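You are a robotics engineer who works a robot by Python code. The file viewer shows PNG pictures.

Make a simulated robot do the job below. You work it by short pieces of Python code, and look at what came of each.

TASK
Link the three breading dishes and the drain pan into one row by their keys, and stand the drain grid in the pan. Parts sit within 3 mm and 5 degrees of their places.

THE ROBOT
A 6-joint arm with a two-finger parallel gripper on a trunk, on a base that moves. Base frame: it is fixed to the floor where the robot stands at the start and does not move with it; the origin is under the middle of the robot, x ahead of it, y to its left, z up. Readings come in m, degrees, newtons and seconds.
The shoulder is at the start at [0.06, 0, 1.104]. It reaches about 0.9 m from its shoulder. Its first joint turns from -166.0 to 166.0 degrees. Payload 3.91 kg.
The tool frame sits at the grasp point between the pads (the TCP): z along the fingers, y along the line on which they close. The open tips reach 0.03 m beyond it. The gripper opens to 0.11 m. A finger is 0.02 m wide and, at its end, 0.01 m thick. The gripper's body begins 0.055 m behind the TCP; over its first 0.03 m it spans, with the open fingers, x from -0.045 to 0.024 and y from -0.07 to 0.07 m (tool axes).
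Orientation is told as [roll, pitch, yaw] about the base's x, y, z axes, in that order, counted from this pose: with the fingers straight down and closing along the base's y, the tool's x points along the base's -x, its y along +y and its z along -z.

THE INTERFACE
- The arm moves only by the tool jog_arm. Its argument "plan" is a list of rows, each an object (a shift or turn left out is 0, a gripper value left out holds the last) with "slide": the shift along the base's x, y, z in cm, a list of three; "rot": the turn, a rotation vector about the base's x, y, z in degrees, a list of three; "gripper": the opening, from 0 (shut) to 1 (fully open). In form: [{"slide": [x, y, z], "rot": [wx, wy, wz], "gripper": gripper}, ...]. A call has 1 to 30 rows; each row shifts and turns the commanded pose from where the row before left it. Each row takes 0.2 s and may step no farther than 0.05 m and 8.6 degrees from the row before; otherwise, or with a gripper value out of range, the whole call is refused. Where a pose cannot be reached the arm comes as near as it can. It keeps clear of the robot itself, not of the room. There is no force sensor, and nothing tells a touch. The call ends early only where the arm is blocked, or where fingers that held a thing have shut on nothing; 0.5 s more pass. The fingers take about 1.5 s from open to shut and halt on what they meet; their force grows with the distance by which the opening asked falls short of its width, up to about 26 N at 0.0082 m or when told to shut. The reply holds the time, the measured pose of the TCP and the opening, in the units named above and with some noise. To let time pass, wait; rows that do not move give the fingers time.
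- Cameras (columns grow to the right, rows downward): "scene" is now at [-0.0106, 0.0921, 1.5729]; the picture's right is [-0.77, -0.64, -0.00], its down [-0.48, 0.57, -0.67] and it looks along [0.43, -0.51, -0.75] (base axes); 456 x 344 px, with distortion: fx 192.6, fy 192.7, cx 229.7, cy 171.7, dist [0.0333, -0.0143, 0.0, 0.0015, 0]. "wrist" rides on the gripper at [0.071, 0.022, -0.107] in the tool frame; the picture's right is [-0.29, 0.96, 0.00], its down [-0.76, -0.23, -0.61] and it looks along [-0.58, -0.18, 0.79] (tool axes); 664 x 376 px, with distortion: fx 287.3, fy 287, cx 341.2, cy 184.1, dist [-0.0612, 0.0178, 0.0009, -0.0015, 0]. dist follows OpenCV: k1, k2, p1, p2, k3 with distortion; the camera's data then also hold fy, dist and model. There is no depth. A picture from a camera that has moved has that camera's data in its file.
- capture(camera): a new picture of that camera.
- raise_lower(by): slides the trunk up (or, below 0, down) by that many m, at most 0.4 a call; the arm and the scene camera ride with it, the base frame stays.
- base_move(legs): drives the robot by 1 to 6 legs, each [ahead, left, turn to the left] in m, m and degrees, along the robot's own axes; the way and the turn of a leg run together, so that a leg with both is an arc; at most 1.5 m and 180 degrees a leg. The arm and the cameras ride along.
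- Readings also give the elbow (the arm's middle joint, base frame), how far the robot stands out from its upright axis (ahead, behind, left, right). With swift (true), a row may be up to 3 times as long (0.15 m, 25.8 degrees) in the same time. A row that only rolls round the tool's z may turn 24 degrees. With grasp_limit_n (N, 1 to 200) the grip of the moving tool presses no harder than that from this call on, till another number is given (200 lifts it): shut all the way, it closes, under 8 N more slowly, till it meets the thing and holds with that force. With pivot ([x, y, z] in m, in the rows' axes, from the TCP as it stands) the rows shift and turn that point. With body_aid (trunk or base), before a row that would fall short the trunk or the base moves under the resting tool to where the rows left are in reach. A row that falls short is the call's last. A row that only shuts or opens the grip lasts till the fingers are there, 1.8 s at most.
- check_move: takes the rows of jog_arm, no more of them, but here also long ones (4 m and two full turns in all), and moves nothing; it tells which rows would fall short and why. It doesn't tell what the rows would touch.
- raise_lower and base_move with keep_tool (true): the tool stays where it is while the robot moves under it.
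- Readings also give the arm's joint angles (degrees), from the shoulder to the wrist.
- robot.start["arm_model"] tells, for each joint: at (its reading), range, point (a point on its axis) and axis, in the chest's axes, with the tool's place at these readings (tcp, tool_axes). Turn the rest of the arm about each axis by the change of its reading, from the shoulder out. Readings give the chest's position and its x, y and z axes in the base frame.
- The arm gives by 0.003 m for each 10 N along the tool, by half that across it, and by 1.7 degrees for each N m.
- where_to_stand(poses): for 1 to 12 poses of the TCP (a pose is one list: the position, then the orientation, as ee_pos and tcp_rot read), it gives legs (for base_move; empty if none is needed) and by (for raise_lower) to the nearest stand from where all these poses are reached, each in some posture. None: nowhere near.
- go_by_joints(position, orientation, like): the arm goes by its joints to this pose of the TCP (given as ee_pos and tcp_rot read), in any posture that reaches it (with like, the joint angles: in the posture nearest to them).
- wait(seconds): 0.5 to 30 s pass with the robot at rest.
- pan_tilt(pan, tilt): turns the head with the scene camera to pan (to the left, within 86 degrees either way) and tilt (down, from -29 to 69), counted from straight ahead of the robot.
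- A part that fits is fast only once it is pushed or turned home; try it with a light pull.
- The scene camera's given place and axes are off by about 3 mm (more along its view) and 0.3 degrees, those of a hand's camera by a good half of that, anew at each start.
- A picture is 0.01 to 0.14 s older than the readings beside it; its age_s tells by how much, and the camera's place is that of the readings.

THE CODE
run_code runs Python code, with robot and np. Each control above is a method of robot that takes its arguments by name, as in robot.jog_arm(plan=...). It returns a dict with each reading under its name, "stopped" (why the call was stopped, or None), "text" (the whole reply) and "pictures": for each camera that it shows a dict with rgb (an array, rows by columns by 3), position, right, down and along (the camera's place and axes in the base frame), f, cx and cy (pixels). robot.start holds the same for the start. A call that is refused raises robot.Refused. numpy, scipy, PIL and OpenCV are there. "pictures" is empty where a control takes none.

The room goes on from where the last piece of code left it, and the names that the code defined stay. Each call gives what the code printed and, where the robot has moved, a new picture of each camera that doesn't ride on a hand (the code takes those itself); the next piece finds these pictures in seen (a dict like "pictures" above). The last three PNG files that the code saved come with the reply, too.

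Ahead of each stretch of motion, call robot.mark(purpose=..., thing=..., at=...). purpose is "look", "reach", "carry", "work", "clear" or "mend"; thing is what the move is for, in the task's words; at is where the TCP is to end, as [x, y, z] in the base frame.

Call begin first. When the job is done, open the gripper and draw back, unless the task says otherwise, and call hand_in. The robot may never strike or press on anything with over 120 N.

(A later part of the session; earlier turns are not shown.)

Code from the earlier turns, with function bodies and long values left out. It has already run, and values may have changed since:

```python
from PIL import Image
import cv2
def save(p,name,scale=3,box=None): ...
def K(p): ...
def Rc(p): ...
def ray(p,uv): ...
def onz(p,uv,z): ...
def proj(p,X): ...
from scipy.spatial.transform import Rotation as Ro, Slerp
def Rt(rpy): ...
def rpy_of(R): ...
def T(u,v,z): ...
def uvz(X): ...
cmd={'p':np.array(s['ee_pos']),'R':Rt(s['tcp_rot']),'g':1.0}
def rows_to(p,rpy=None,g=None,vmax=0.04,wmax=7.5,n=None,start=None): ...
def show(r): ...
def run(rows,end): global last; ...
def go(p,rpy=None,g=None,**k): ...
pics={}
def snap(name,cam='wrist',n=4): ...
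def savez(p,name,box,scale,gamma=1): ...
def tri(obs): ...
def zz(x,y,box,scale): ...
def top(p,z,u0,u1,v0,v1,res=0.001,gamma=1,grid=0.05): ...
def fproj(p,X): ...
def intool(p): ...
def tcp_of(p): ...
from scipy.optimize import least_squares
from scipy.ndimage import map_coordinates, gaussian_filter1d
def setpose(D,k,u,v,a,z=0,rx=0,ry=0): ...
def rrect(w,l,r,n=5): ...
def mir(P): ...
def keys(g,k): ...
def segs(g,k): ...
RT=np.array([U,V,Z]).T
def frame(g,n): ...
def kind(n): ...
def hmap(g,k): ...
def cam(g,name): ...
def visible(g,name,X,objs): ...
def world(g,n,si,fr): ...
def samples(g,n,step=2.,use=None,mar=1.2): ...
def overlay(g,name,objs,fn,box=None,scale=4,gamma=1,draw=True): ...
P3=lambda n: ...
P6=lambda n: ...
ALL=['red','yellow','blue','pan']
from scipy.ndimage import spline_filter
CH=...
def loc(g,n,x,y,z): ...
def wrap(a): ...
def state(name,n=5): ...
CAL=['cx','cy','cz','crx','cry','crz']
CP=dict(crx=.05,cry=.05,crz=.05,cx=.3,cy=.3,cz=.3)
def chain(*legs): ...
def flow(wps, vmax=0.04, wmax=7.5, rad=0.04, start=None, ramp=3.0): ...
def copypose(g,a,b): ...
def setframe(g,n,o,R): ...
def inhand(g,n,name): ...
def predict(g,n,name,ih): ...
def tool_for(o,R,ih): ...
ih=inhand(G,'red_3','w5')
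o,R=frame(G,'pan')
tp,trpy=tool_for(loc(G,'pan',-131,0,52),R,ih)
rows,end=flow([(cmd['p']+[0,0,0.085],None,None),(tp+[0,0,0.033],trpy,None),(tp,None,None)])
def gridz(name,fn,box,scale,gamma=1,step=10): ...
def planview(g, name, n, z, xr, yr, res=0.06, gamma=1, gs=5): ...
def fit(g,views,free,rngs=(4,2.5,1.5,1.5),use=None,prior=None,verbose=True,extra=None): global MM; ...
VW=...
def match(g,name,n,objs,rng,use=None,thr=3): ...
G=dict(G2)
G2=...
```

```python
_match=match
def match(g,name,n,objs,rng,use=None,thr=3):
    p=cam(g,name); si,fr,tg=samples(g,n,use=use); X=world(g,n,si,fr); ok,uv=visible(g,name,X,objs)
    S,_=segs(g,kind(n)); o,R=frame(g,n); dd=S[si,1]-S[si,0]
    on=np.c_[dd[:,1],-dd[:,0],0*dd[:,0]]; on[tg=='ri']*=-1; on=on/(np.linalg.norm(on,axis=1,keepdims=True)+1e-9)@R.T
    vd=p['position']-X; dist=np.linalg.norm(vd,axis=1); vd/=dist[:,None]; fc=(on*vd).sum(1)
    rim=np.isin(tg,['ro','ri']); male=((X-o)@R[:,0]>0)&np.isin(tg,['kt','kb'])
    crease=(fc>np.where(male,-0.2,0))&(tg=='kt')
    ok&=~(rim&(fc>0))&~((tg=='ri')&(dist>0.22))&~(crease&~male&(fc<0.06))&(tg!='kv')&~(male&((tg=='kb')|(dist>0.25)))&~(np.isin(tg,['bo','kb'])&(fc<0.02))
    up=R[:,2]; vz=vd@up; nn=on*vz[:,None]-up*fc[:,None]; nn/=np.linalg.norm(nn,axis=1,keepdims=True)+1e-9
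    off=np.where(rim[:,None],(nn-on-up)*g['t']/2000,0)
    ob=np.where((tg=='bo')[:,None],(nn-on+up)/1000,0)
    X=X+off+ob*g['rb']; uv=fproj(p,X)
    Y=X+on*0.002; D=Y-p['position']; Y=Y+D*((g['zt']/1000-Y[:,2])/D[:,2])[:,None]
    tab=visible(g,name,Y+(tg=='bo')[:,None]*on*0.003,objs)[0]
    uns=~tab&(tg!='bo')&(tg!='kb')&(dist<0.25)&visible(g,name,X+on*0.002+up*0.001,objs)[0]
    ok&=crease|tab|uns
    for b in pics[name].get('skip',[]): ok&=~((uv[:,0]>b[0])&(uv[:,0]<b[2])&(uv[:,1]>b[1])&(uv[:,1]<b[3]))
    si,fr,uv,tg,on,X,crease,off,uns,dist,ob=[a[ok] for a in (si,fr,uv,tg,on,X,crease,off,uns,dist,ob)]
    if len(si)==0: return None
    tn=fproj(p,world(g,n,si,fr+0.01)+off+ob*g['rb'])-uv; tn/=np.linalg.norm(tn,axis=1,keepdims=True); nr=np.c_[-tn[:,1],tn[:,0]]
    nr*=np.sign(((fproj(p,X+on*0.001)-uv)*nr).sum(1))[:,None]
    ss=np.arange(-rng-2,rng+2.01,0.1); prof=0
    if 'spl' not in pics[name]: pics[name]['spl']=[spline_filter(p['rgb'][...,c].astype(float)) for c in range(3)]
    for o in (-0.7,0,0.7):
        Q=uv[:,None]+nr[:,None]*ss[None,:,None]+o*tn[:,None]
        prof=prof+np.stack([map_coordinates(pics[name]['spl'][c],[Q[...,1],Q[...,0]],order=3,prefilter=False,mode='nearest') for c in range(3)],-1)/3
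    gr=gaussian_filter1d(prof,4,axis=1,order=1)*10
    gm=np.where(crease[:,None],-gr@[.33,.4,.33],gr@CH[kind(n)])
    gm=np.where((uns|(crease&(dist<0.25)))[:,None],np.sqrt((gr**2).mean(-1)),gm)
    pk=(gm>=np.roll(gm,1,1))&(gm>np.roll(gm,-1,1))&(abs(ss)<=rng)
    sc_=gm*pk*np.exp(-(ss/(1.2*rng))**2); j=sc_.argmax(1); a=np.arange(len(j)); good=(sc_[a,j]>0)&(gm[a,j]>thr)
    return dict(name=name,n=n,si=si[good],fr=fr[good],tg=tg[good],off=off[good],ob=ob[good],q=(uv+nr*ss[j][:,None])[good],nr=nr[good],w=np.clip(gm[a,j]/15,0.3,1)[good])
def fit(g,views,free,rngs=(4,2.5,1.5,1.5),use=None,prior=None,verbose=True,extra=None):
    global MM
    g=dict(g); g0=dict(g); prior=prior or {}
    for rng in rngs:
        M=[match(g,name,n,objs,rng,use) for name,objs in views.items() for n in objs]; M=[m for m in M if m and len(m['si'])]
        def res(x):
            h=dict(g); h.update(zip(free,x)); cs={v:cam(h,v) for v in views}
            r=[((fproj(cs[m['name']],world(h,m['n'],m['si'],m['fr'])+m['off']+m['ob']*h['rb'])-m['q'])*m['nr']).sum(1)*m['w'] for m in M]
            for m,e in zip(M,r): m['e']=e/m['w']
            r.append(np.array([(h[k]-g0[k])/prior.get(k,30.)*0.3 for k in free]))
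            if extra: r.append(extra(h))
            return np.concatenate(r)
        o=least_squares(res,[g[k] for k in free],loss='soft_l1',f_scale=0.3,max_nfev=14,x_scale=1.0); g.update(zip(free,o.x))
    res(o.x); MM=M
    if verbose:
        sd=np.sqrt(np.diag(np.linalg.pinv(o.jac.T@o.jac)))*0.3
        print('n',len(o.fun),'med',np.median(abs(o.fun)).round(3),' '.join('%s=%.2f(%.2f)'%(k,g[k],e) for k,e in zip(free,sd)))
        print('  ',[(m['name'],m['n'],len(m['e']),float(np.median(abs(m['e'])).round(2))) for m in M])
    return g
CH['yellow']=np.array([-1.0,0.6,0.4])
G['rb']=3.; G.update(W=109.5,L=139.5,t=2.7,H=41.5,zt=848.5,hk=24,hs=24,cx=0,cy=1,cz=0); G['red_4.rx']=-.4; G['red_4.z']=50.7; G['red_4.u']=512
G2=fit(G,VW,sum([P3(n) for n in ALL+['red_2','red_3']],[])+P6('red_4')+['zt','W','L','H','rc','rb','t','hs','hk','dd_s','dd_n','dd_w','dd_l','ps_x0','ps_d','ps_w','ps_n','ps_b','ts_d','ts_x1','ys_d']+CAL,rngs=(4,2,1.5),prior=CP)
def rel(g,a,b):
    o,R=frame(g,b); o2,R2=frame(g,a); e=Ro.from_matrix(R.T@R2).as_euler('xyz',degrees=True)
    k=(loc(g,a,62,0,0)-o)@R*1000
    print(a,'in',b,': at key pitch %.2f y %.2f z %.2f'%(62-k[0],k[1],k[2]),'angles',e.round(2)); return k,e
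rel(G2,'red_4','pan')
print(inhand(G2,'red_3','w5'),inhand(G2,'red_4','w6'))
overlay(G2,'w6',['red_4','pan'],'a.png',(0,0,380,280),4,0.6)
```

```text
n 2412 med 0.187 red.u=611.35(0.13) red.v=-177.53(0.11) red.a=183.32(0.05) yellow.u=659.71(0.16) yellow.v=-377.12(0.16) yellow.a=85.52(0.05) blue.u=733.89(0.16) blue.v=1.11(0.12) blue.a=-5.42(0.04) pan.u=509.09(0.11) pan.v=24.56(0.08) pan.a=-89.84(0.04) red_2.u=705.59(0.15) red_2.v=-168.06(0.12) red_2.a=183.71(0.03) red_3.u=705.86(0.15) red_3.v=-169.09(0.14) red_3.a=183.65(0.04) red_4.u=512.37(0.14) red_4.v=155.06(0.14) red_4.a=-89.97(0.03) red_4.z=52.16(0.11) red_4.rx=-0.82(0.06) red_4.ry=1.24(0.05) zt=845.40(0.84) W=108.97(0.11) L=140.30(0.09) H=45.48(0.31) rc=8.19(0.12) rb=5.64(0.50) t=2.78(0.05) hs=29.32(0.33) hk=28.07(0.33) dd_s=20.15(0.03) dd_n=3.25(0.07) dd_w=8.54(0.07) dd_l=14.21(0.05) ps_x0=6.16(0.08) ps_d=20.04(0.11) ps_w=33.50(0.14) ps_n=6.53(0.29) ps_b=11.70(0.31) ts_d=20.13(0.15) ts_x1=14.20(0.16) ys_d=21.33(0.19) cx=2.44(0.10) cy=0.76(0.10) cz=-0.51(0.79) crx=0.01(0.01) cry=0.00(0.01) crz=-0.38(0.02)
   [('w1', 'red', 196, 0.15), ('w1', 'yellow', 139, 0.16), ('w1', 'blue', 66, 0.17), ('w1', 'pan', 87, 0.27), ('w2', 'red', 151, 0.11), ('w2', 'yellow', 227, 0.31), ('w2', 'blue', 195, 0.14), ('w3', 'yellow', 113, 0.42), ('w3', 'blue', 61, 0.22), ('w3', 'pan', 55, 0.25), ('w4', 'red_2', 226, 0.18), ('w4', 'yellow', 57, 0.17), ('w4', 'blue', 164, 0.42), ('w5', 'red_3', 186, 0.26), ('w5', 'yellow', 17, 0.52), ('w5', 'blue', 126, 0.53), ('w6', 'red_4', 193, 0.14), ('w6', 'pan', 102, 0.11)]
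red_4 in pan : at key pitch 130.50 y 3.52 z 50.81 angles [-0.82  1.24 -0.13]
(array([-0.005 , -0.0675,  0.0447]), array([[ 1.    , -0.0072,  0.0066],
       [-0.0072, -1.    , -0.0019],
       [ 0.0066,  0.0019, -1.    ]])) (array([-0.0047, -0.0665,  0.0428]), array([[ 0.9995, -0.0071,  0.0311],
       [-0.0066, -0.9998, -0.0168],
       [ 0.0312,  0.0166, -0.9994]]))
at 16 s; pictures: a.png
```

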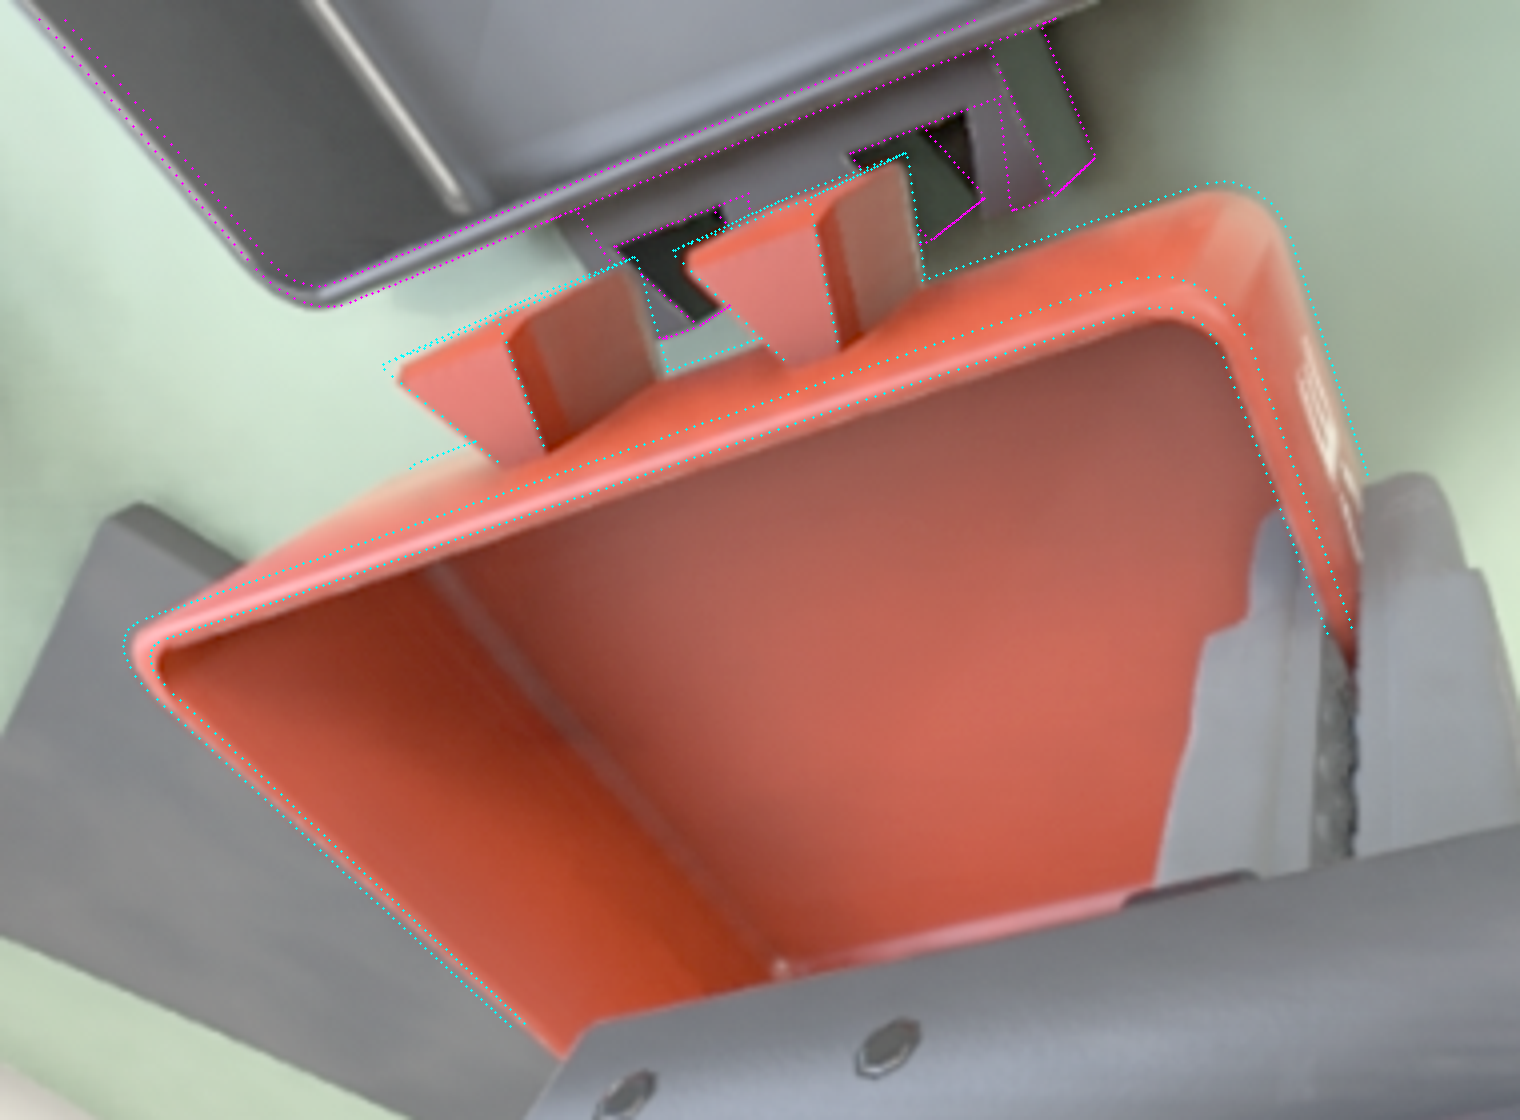

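```python
txt="red.u=613.19 red.v=-176.89 red.a=183.57 yellow.u=661.67 yellow.v=-377.51 yellow.a=85.56 blue.u=735.54 blue.v=1.92 blue.a=-5.56 pan.u=511.09 pan.v=25.76 pan.a=-89.57 red_2.u=707.23 red_2.v=-167.52 red_2.a=183.50 red_3.u=707.52 red_3.v=-168.5 red_3.a=183.46 red_4.u=511.0 red_4.v=156.47 red_4.a=-89.88 red_4.z=51.5 red_4.rx=-0.6 red_4.ry=0.0 zt=847.22 W=108.42 L=138.95 H=42.98 rc=7.52 hs=25.25 hk=25.25 dd_s=20.17 ps_x0=6.82 ps_d=20.84 ps_w=36.21 ps_n=4.9 ps_b=9.85 cx=0.80 cy=3.00 cz=0.03 crx=0.21 cry=0.03 crz=-0.38 rb=3"
G.update({k:float(v) for k,v in (t.split('=') for t in txt.split())})
G=fit(G,{'w6':['red_4','pan'],'w5':['red_3'],'w4':['red_2']},P3('pan')+P3('red_4')+P3('red_3')+P3('red_2'),use=('kt',),rngs=(3,2,1.5))
G2=fit(G,VW,sum([P3(n) for n in ALL+['red_2','red_3']],[])+P6('red_4')+['zt','W','L','H','rc','rb','t','hs','hk','dd_s','dd_n','dd_w','dd_l','ps_x0','ps_d','ps_w','ps_n','ps_b','ts_d','ts_x1','ys_d']+CAL,rngs=(1.5,1.5,1.5),prior=dict(CP,rb=.2))
rel(G2,'red_4','pan')
print(inhand(G2,'red_3','w5'),inhand(G2,'red_4','w6'))
overlay(G2,'w6',['red_4','pan'],'a.png',(0,0,380,280),4,0.6)
overlay(G2,'w5',VW['w5'],'b.png',None,2.5,0.6)
```

```text
n 147 med 0.102 pan.u=510.87(0.15) pan.v=25.75(0.05) pan.a=-89.65(0.13) red_4.u=511.21(0.22) red_4.v=156.28(0.07) red_4.a=-90.18(0.19) red_3.u=706.93(0.08) red_3.v=-167.78(0.23) red_3.a=183.51(0.20) red_2.u=706.62(0.11) red_2.v=-166.87(0.33) red_2.a=183.61(0.30)
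   [('w6', 'red_4', 32, 0.16), ('w6', 'pan', 41, 0.12), ('w5', 'red_3', 32, 0.2), ('w4', 'red_2', 30, 0.14)]
n 2415 med 0.156 red.u=613.11(0.13) red.v=-176.72(0.11) red.a=183.32(0.04) yellow.u=661.33(0.17) yellow.v=-377.52(0.13) yellow.a=85.49(0.04) blue.u=736.37(0.15) blue.v=2.02(0.12) blue.a=-5.51(0.04) pan.u=511.03(0.10) pan.v=25.97(0.08) pan.a=-89.93(0.04) red_2.u=707.70(0.14) red_2.v=-167.71(0.12) red_2.a=183.66(0.03) red_3.u=708.09(0.14) red_3.v=-169.14(0.15) red_3.a=183.61(0.03) red_4.u=511.90(0.14) red_4.v=157.11(0.13) red_4.a=-90.08(0.03) red_4.z=51.72(0.12) red_4.rx=-0.53(0.06) red_4.ry=-0.52(0.05) zt=845.19(0.65) W=109.94(0.09) L=140.67(0.09) H=44.81(0.33) rc=8.15(0.11) rb=4.93(0.54) t=2.99(0.05) hs=28.13(0.39) hk=26.77(0.37) dd_s=20.21(0.03) dd_n=3.21(0.08) dd_w=7.93(0.08) dd_l=12.60(0.06) ps_x0=5.94(0.08) ps_d=19.96(0.11) ps_w=35.99(0.08) ps_n=4.25(0.18) ps_b=9.84(0.24) ts_d=20.10(0.12) ts_x1=14.13(0.13) ys_d=20.36(0.15) cx=0.46(0.10) cy=1.62(0.10) cz=-0.34(0.58) crx=0.02(0.01) cry=0.06(0.01) crz=-0.30(0.02)
   [('w1', 'red', 200, 0.1), ('w1', 'yellow', 142, 0.13), ('w1', 'blue', 67, 0.21), ('w1', 'pan', 88, 0.36), ('w2', 'red', 156, 0.11), ('w2', 'yellow', 232, 0.19), ('w2', 'blue', 198, 0.13), ('w3', 'yellow', 116, 0.33), ('w3', 'blue', 62, 0.18), ('w3', 'pan', 59, 0.32), ('w4', 'red_2', 219, 0.17), ('w4', 'yellow', 55, 0.28), ('w4', 'blue', 165, 0.46), ('w5', 'red_3', 164, 0.23), ('w5', 'yellow', 17, 0.21), ('w5', 'blue', 124, 0.51), ('w6', 'red_4', 192, 0.12), ('w6', 'pan', 108, 0.1)]
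red_4 in pan : at key pitch 131.14 y 0.86 z 52.28 angles [-0.53 -0.52 -0.16]
(array([-0.0072, -0.0677,  0.0449]), array([[ 1.    , -0.0065,  0.0066],
       [-0.0065, -1.    , -0.0019],
       [ 0.0066,  0.0019, -1.    ]])) (array([-0.0068, -0.066 ,  0.0435]), array([[ 1.    , -0.0046,  0.0004],
       [-0.0046, -0.9999, -0.0115],
       [ 0.0004,  0.0114, -0.9999]]))
at 16 s; pictures: a.png, b.png
```

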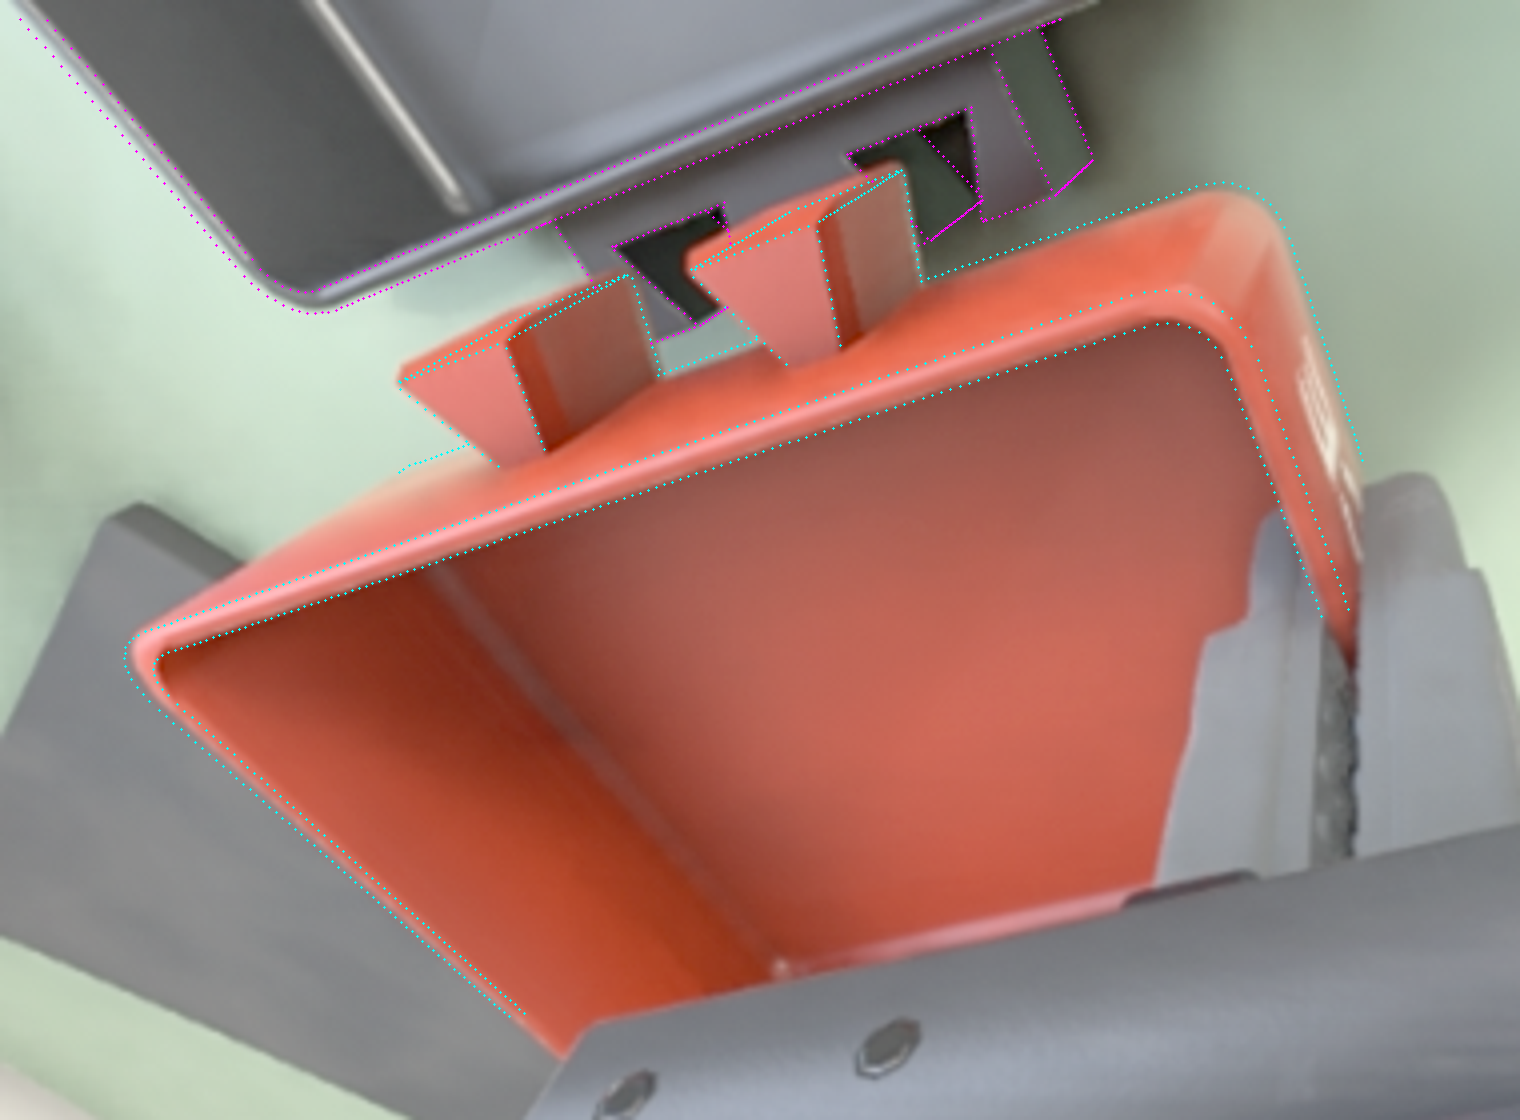

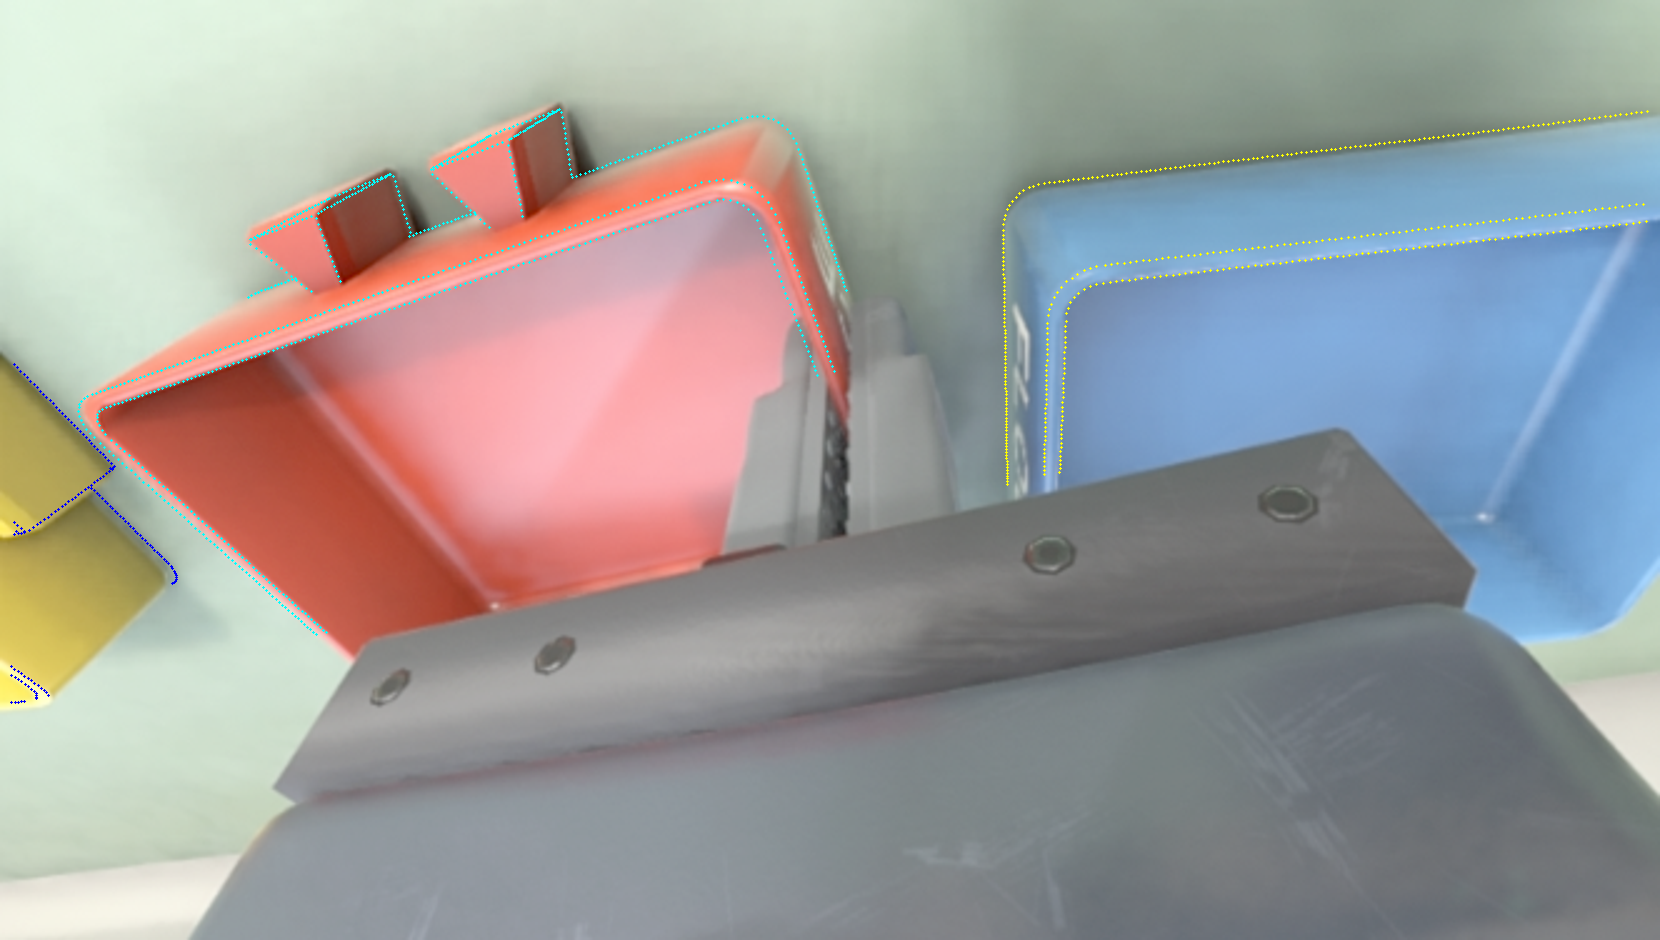

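```python
G=dict(G2); G.update(W=110,L=140,H=45,t=3,rc=8,rb=5,hs=28,hk=27.5,dd_s=20,ps_x0=6,ps_d=20,ps_w=36,ts_d=20,ts_x1=14,ys_d=20,ts_w=36,ys_w=36,zt=845.5)
P4=lambda n:P3(n)+[n+'.z']
G=fit(G,{'w6':['red_4','pan'],'w5':['red_3'],'w4':['red_2']},P4('pan')+P6('red_4')+P6('red_3')+P6('red_2')+['hk','dd_n','dd_w','dd_l','ps_n','ps_b'],rngs=(2.5,1.5,1.5))
rel(G,'red_4','pan')
for a,b in (('red_3','w5'),('red_4','w6')):
    o,R=inhand(G,a,b); print(o*1000,Ro.from_matrix(np.diag([1,-1,-1])@R).as_euler('xyz',degrees=True))
```

```text
n 761 med 0.123 pan.u=511.05(0.12) pan.v=25.80(0.02) pan.a=-89.91(0.04) pan.z=-0.15(0.14) red_4.u=511.68(0.07) red_4.v=157.16(0.03) red_4.a=-90.15(0.03) red_4.z=51.46(0.10) red_4.rx=-0.33(0.06) red_4.ry=-0.44(0.04) red_3.u=707.97(0.09) red_3.v=-168.84(0.45) red_3.a=183.29(0.06) red_3.z=-0.32(0.49) red_3.rx=0.54(0.27) red_3.ry=-0.27(0.07) red_2.u=707.70(0.07) red_2.v=-166.78(0.28) red_2.a=183.72(0.05) red_2.z=0.91(0.38) red_2.rx=-0.34(0.22) red_2.ry=0.32(0.07) hk=27.43(0.07) dd_n=3.15(0.07) dd_w=7.88(0.07) dd_l=12.64(0.05) ps_n=4.49(0.14) ps_b=9.91(0.18)
   [('w6', 'red_4', 188, 0.11), ('w6', 'pan', 159, 0.28), ('w5', 'red_3', 170, 0.16), ('w4', 'red_2', 216, 0.11)]
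red_4 in pan : at key pitch 131.36 y 0.57 z 52.09 angles [-0.33 -0.44 -0.24]
[ -7.1089 -67.3541  44.8779] [0.4256 0.1071 0.058 ]
[ -6.8251 -65.7834  43.4126] [-0.4641  0.1005  0.2025]
at 16 s; pictures: none, as the robot has not moved
```

```python
def correct(g,n,tgt,name,pitch,y,z,ang=True):
    # commanded pose that brings the held part n to (pitch,y,z) in part tgt
    ih_=inhand(g,n,name); o,R=frame(g,tgt); a,b=tcp_of(pics[name])
    k=loc(g,tgt,62-pitch,y,z)
    if not ang: R=frame(g,n)[1]
    p_,r_=tool_for(k-R@np.array([.062,0,0]),R,ih_)
    dR=Rt(r_)@b.T
    print('shift uvz',(uvz(p_-a)*1000).round(2),'turn',uvz(Ro.from_matrix(dR).as_rotvec(degrees=True)).round(2))
    return cmd['p']+p_-a,rpy_of(dR@cmd['R'])
ih=inhand(G,'red_4','w6')
p_,r_=correct(G,'red_4','pan','w6',130.8,-0.3,32)
robot.mark(purpose='carry',thing='red breading dish',at=(p_-[0,0,0.031]).tolist())
r=go(p_,r_,vmax=0.012)
state('w7'); predict(G,'red_5','w7',ih); copypose(G,'pan','pan_5')
G=fit(G,{'w7':['red_5','pan_5']},P4('pan_5')+P6('red_5'),rngs=(2,1.5,1.5))
rel(G,'red_5','pan_5')
overlay(G,'w7',['red_5','pan_5'],'a.png',(0,0,380,180),4,0.6)
savez(pics['w7'],'b.png',(90,10,290,130),8,0.6)
```

```text
shift uvz [ -1.35  -1.16 -20.04] turn [ 0.44 -0.33  0.24]
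{'t': 16.7, 'ee_pos': [0.4634, -0.0619, 0.9227], 'tcp_rot': [-0.5, 0.1, 64.1], 'width': 0.0026, 'joint angles': [-5.8, 32.6, 0.0, 115.0, -0.6, 31.9, -57.7], 'stopped': None}
w7 tcp uvz [444.3 148.5 919.9] rpy [-0.62  0.02 64.11] | minus cmd [ 2.4  1.9 -2. ] [-0.15 -0.13  0.16]
n 235 med 0.103 pan_5.u=510.84(0.30) pan_5.v=26.38(0.09) pan_5.a=-90.11(0.19) pan_5.z=-0.26(0.20) red_5.u=510.44(0.08) red_5.v=155.53(0.04) red_5.a=-89.67(0.03) red_5.z=31.87(0.10) red_5.rx=0.08(0.06) red_5.ry=0.17(0.06)
   [('w7', 'red_5', 172, 0.1), ('w7', 'pan_5', 53, 0.5)]
red_5 in pan_5 : at key pitch 129.16 y -0.17 z 31.94 angles [0.08 0.17 0.44]
at 17 s; pictures: scene, a.png, b.png
```

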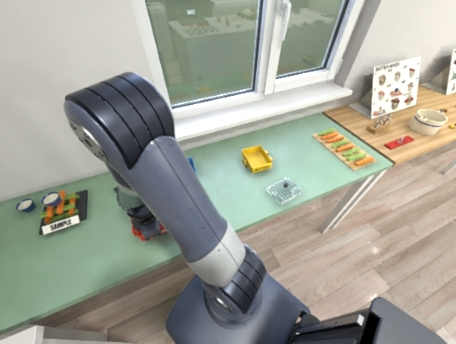

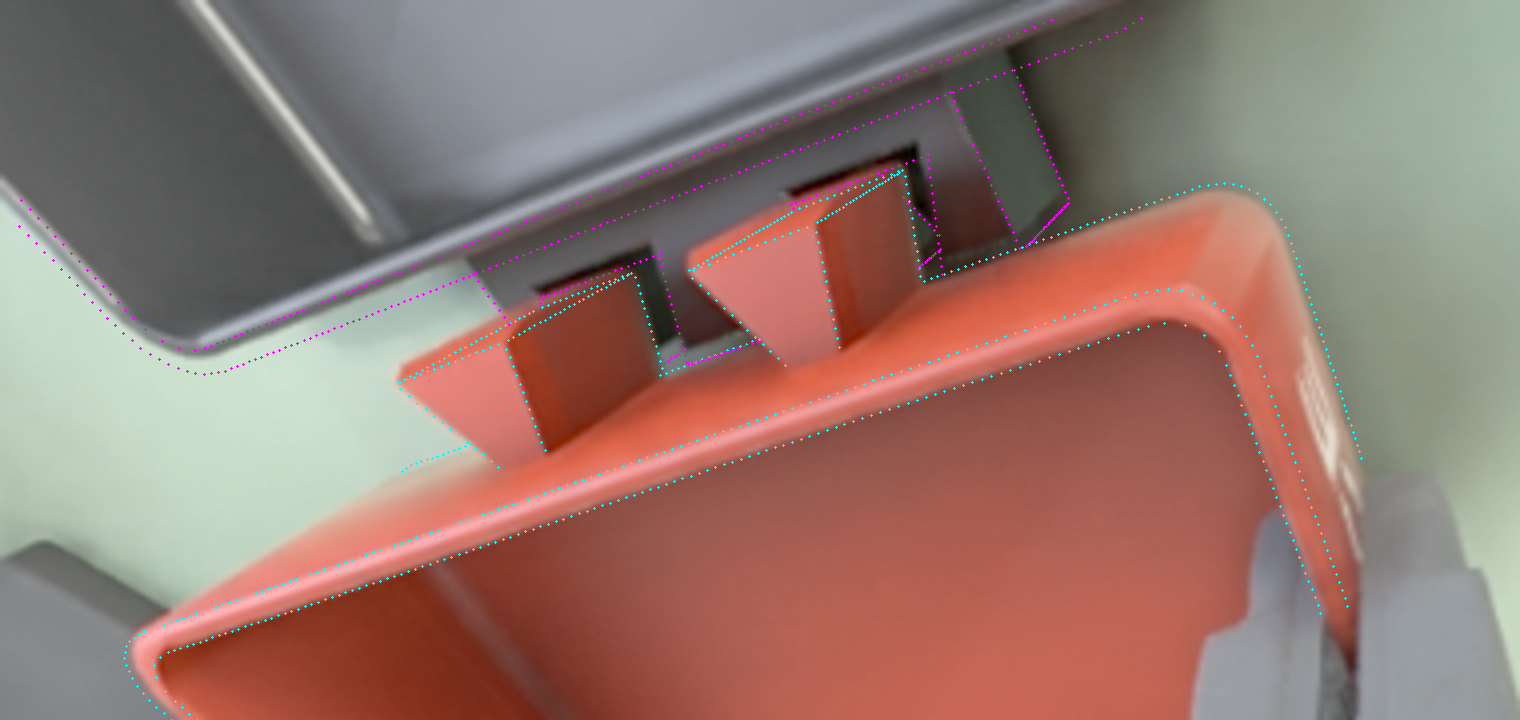

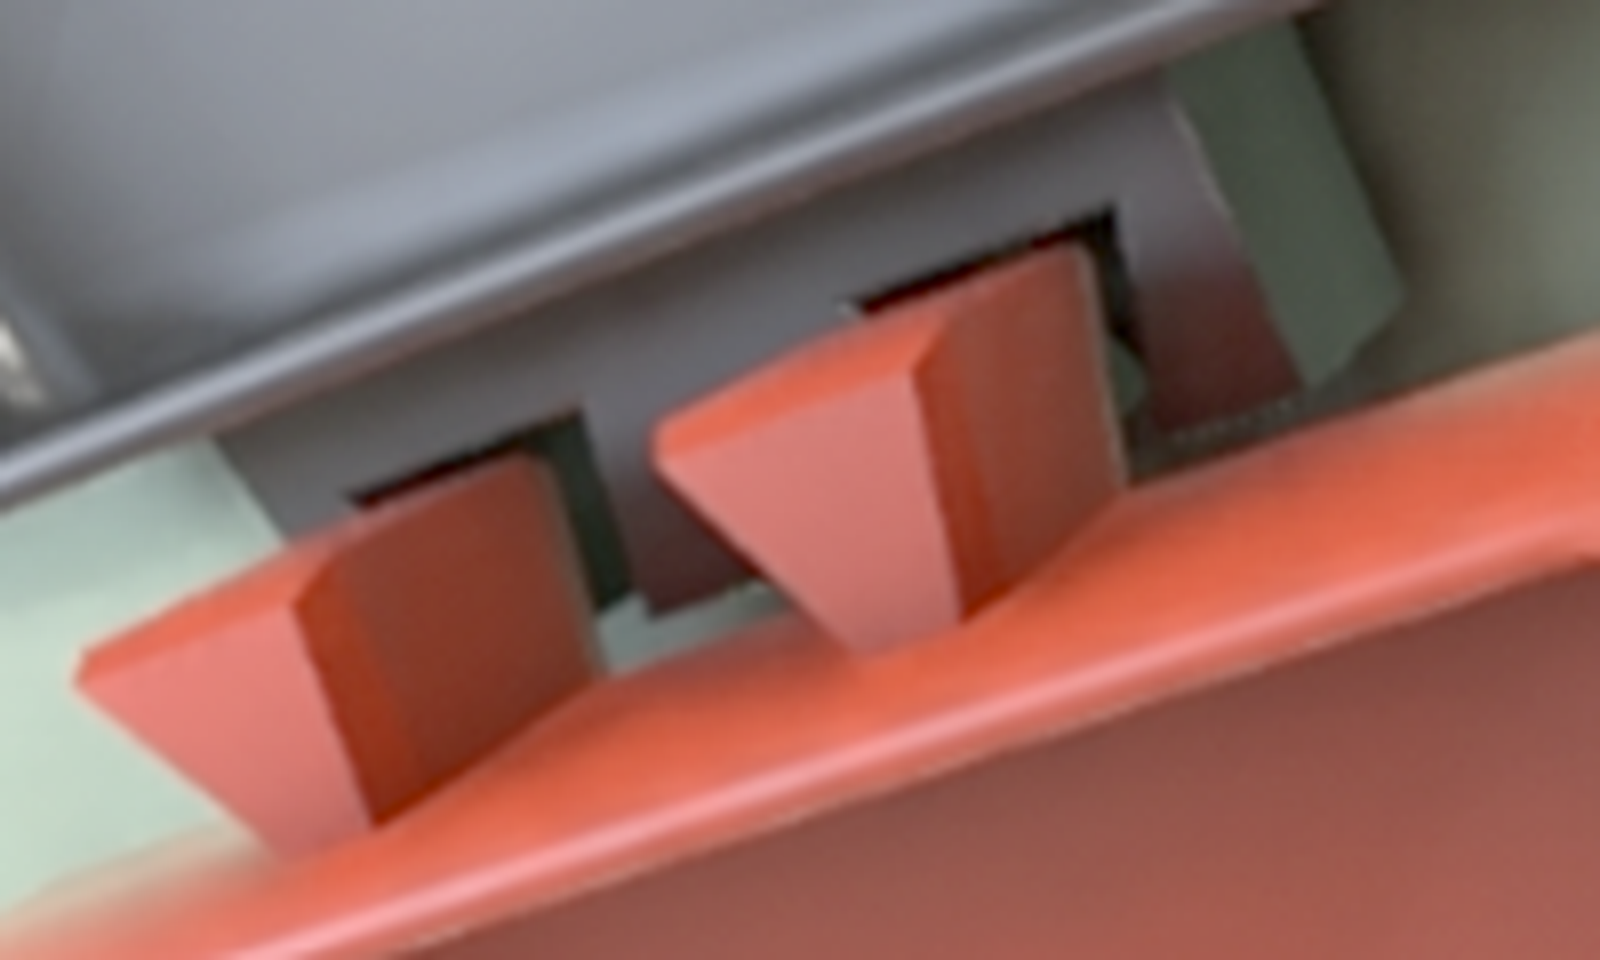

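```python
from scipy.ndimage import gaussian_filter
def coarse(g,name,n,objs,span=4.,use=('kt','ri','ro'),step=0.3):
    g=dict(g); p=cam(g,name); si,fr,tg=samples(g,n,step=1.0,use=use); X=world(g,n,si,fr); ok,uv=visible(g,name,X,objs)
    si,fr,X,uv,tg=si[ok],fr[ok],X[ok],uv[ok],tg[ok]; wt=np.where(tg=='kt',1,0.15)
    tn=fproj(p,world(g,n,si,fr+0.01))-uv; tn/=np.linalg.norm(tn,axis=1,keepdims=True); nr=np.c_[-tn[:,1],tn[:,0]]
    im=p['rgb'].astype(np.float32); gx=gaussian_filter(im,(1,1,0),order=(0,1,0)); gy=gaussian_filter(im,(1,1,0),order=(1,0,0))
    best=(-1,0,0)
    for du in np.arange(-span,span+.01,step):
        for dv in np.arange(-span,span+.01,step):
            q=fproj(p,X+T(du,dv,0)/1000).astype(np.float32)
            a=cv2.remap(gx,q[None,:,0],q[None,:,1],cv2.INTER_LINEAR)[0]*nr[:,:1]+cv2.remap(gy,q[None,:,0],q[None,:,1],cv2.INTER_LINEAR)[0]*nr[:,1:]
            sc_=(np.sqrt(np.linalg.norm(a,axis=1))*wt).sum()
            if sc_>best[0]: best=(sc_,du,dv)
    g[n+'.u']+=best[1]; g[n+'.v']+=best[2]; print('coarse',n,np.round(best,1)); return g
copypose(G,'pan','pan_5')
G=coarse(G,'w7','pan_5',['red_5','pan_5'])
G=fit(G,{'w7':['red_5','pan_5']},P4('pan_5')+P6('red_5'),rngs=(2,1.5,1.5))
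rel(G,'red_5','pan_5')
G3=fit(G,{'w7':['red_5','pan_5']},P6('pan_5')+P6('red_5'),rngs=(2,1.5,1.5))
rel(G3,'red_5','pan_5')
overlay(G,'w7',['red_5','pan_5'],'a.png',(0,0,380,180),4,0.6)
Image.fromarray(planview(G,'w7','pan_5',G['hs'],(-85,-45),(-45,45),gamma=.6)).save('b.png')
```

```text
coarse pan_5 [594.5  -0.4  -1.3]
n 334 med 0.2 pan_5.u=510.97(0.14) pan_5.v=24.63(0.03) pan_5.a=-89.99(0.05) pan_5.z=-0.39(0.17) red_5.u=510.45(0.08) red_5.v=155.52(0.04) red_5.a=-89.67(0.03) red_5.z=31.85(0.10) red_5.rx=0.08(0.06) red_5.ry=0.16(0.06)
   [('w7', 'red_5', 174, 0.1), ('w7', 'pan_5', 150, 0.41)]
red_5 in pan_5 : at key pitch 130.89 y -0.15 z 32.07 angles [0.08 0.16 0.32]
n 290 med 0.162 pan_5.u=517.72(1.08) pan_5.v=25.92(0.25) pan_5.a=-90.61(0.07) pan_5.z=-10.12(1.41) pan_5.rx=6.37(0.95) pan_5.ry=1.14(0.32) red_5.u=510.46(0.08) red_5.v=155.51(0.04) red_5.a=-89.67(0.03) red_5.z=31.83(0.10) red_5.rx=0.09(0.06) red_5.ry=0.14(0.05)
   [('w7', 'red_5', 177, 0.1), ('w7', 'pan_5', 101, 0.52)]
red_5 in pan_5 : at key pitch 130.33 y -3.09 z 41.04 angles [-6.29 -0.9   1.04]
at 17 s; pictures: a.png, b.png
```

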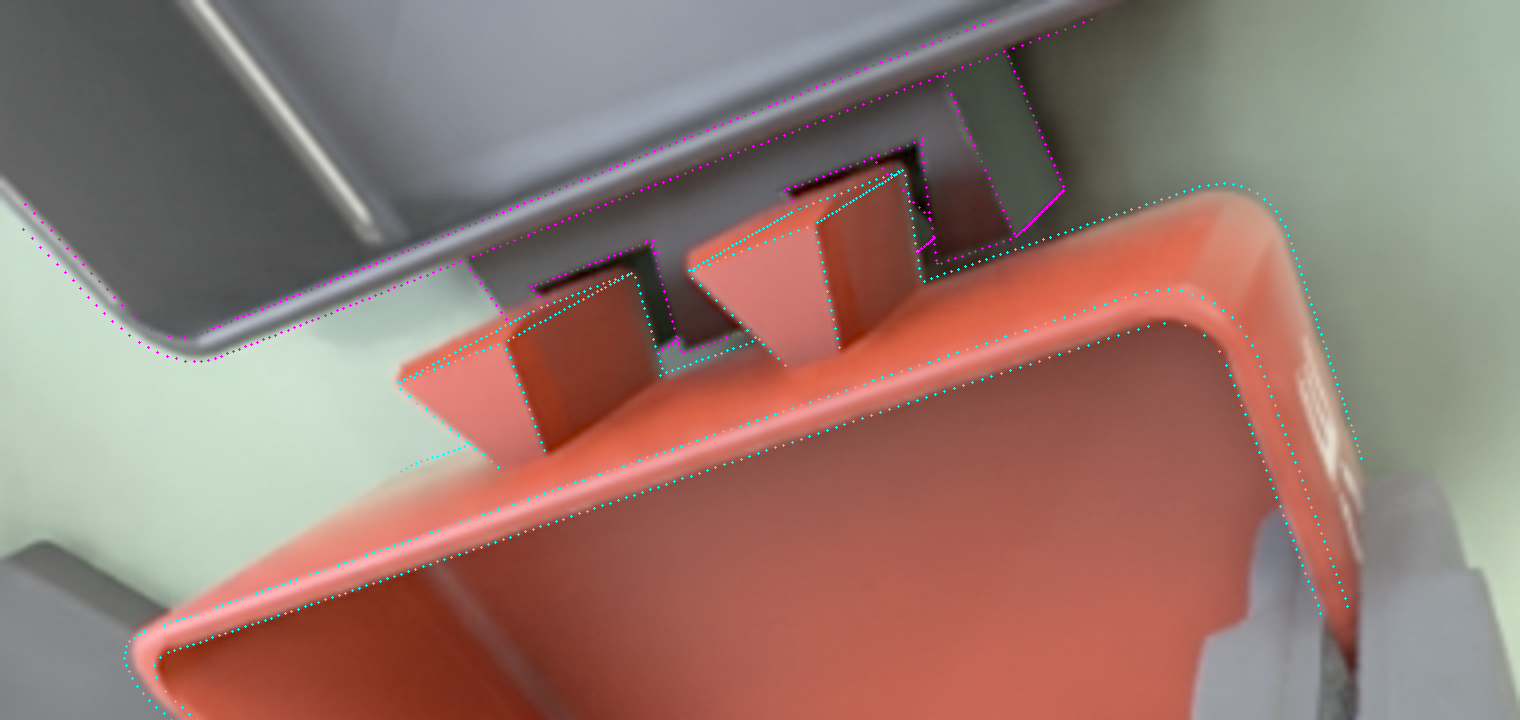

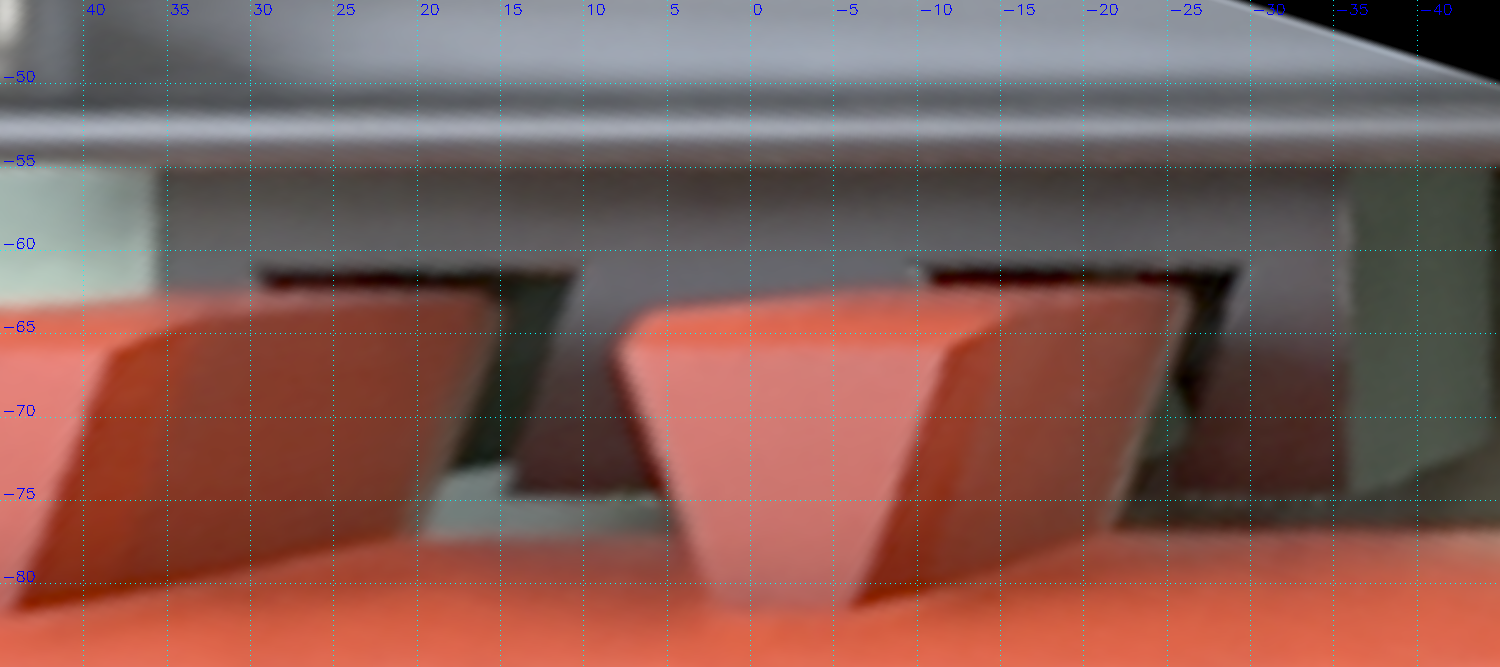

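```python
def measure(name,n,t,nprev_ih,tprev,span=3.):
    global G
    state(name); predict(G,n,name,nprev_ih); copypose(G,tprev,t)
    G=coarse(G,name,n,[n,t],span=2.); G=coarse(G,name,t,[n,t],span=span)
    G=fit(G,{name:[n,t]},P4(t)+P6(n),rngs=(2,1.5,1.5))
    rel(G,n,t); o,R=inhand(G,n,name); print('in hand',(o*1000).round(2),Ro.from_matrix(np.diag([1,-1,-1])@R).as_euler('xyz',degrees=True).round(2))
    overlay(G,name,[n,t],'a.png',(0,0,400,280),4,0.6)
    savez(pics[name],'b.png',(70,10,290,140),7,0.6)
p_,r_=correct(G,'red_5','pan_5','w7',130.7,0.1,18)
r=go(p_,r_,vmax=0.005)
measure('w8','red_6','pan_6',ih,'pan_5')
```

```text
shift uvz [  0.63   0.3  -14.12] turn [-0.16  0.08 -0.32]
{'t': 18.0, 'ee_pos': [0.4638, -0.0604, 0.9065], 'tcp_rot': [-0.4, 0.3, 63.6], 'width': 0.0026, 'joint angles': [-5.8, 35.1, 0.0, 115.0, -0.7, 29.6, -57.2], 'stopped': None}
w8 tcp uvz [444.9 148.2 906.7] rpy [-0.39  0.22 63.77] | minus cmd [ 2.4  1.2 -1.1] [-0.13  0.03  0.14]
coarse red_6 [709.6  -0.2  -0.2]
coarse pan_6 [549.6   0.9  -0. ]
n 305 med 0.201 pan_6.u=512.06(0.22) pan_6.v=24.60(0.03) pan_6.a=-89.95(0.05) pan_6.z=-0.36(0.37) red_6.u=510.84(0.10) red_6.v=154.72(0.05) red_6.a=-90.01(0.03) red_6.z=18.47(0.12) red_6.rx=-0.19(0.07) red_6.ry=0.06(0.07)
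   [('w8', 'red_6', 173, 0.1), ('w8', 'pan_6', 122, 0.5)]
red_6 in pan_6 : at key pitch 130.12 y -1.16 z 18.76 angles [-0.19  0.06 -0.06]
in hand [ -6.97 -65.67  43.14] [-0.58  0.28  0.22]
at 18 s; pictures: scene, a.png, b.png
```

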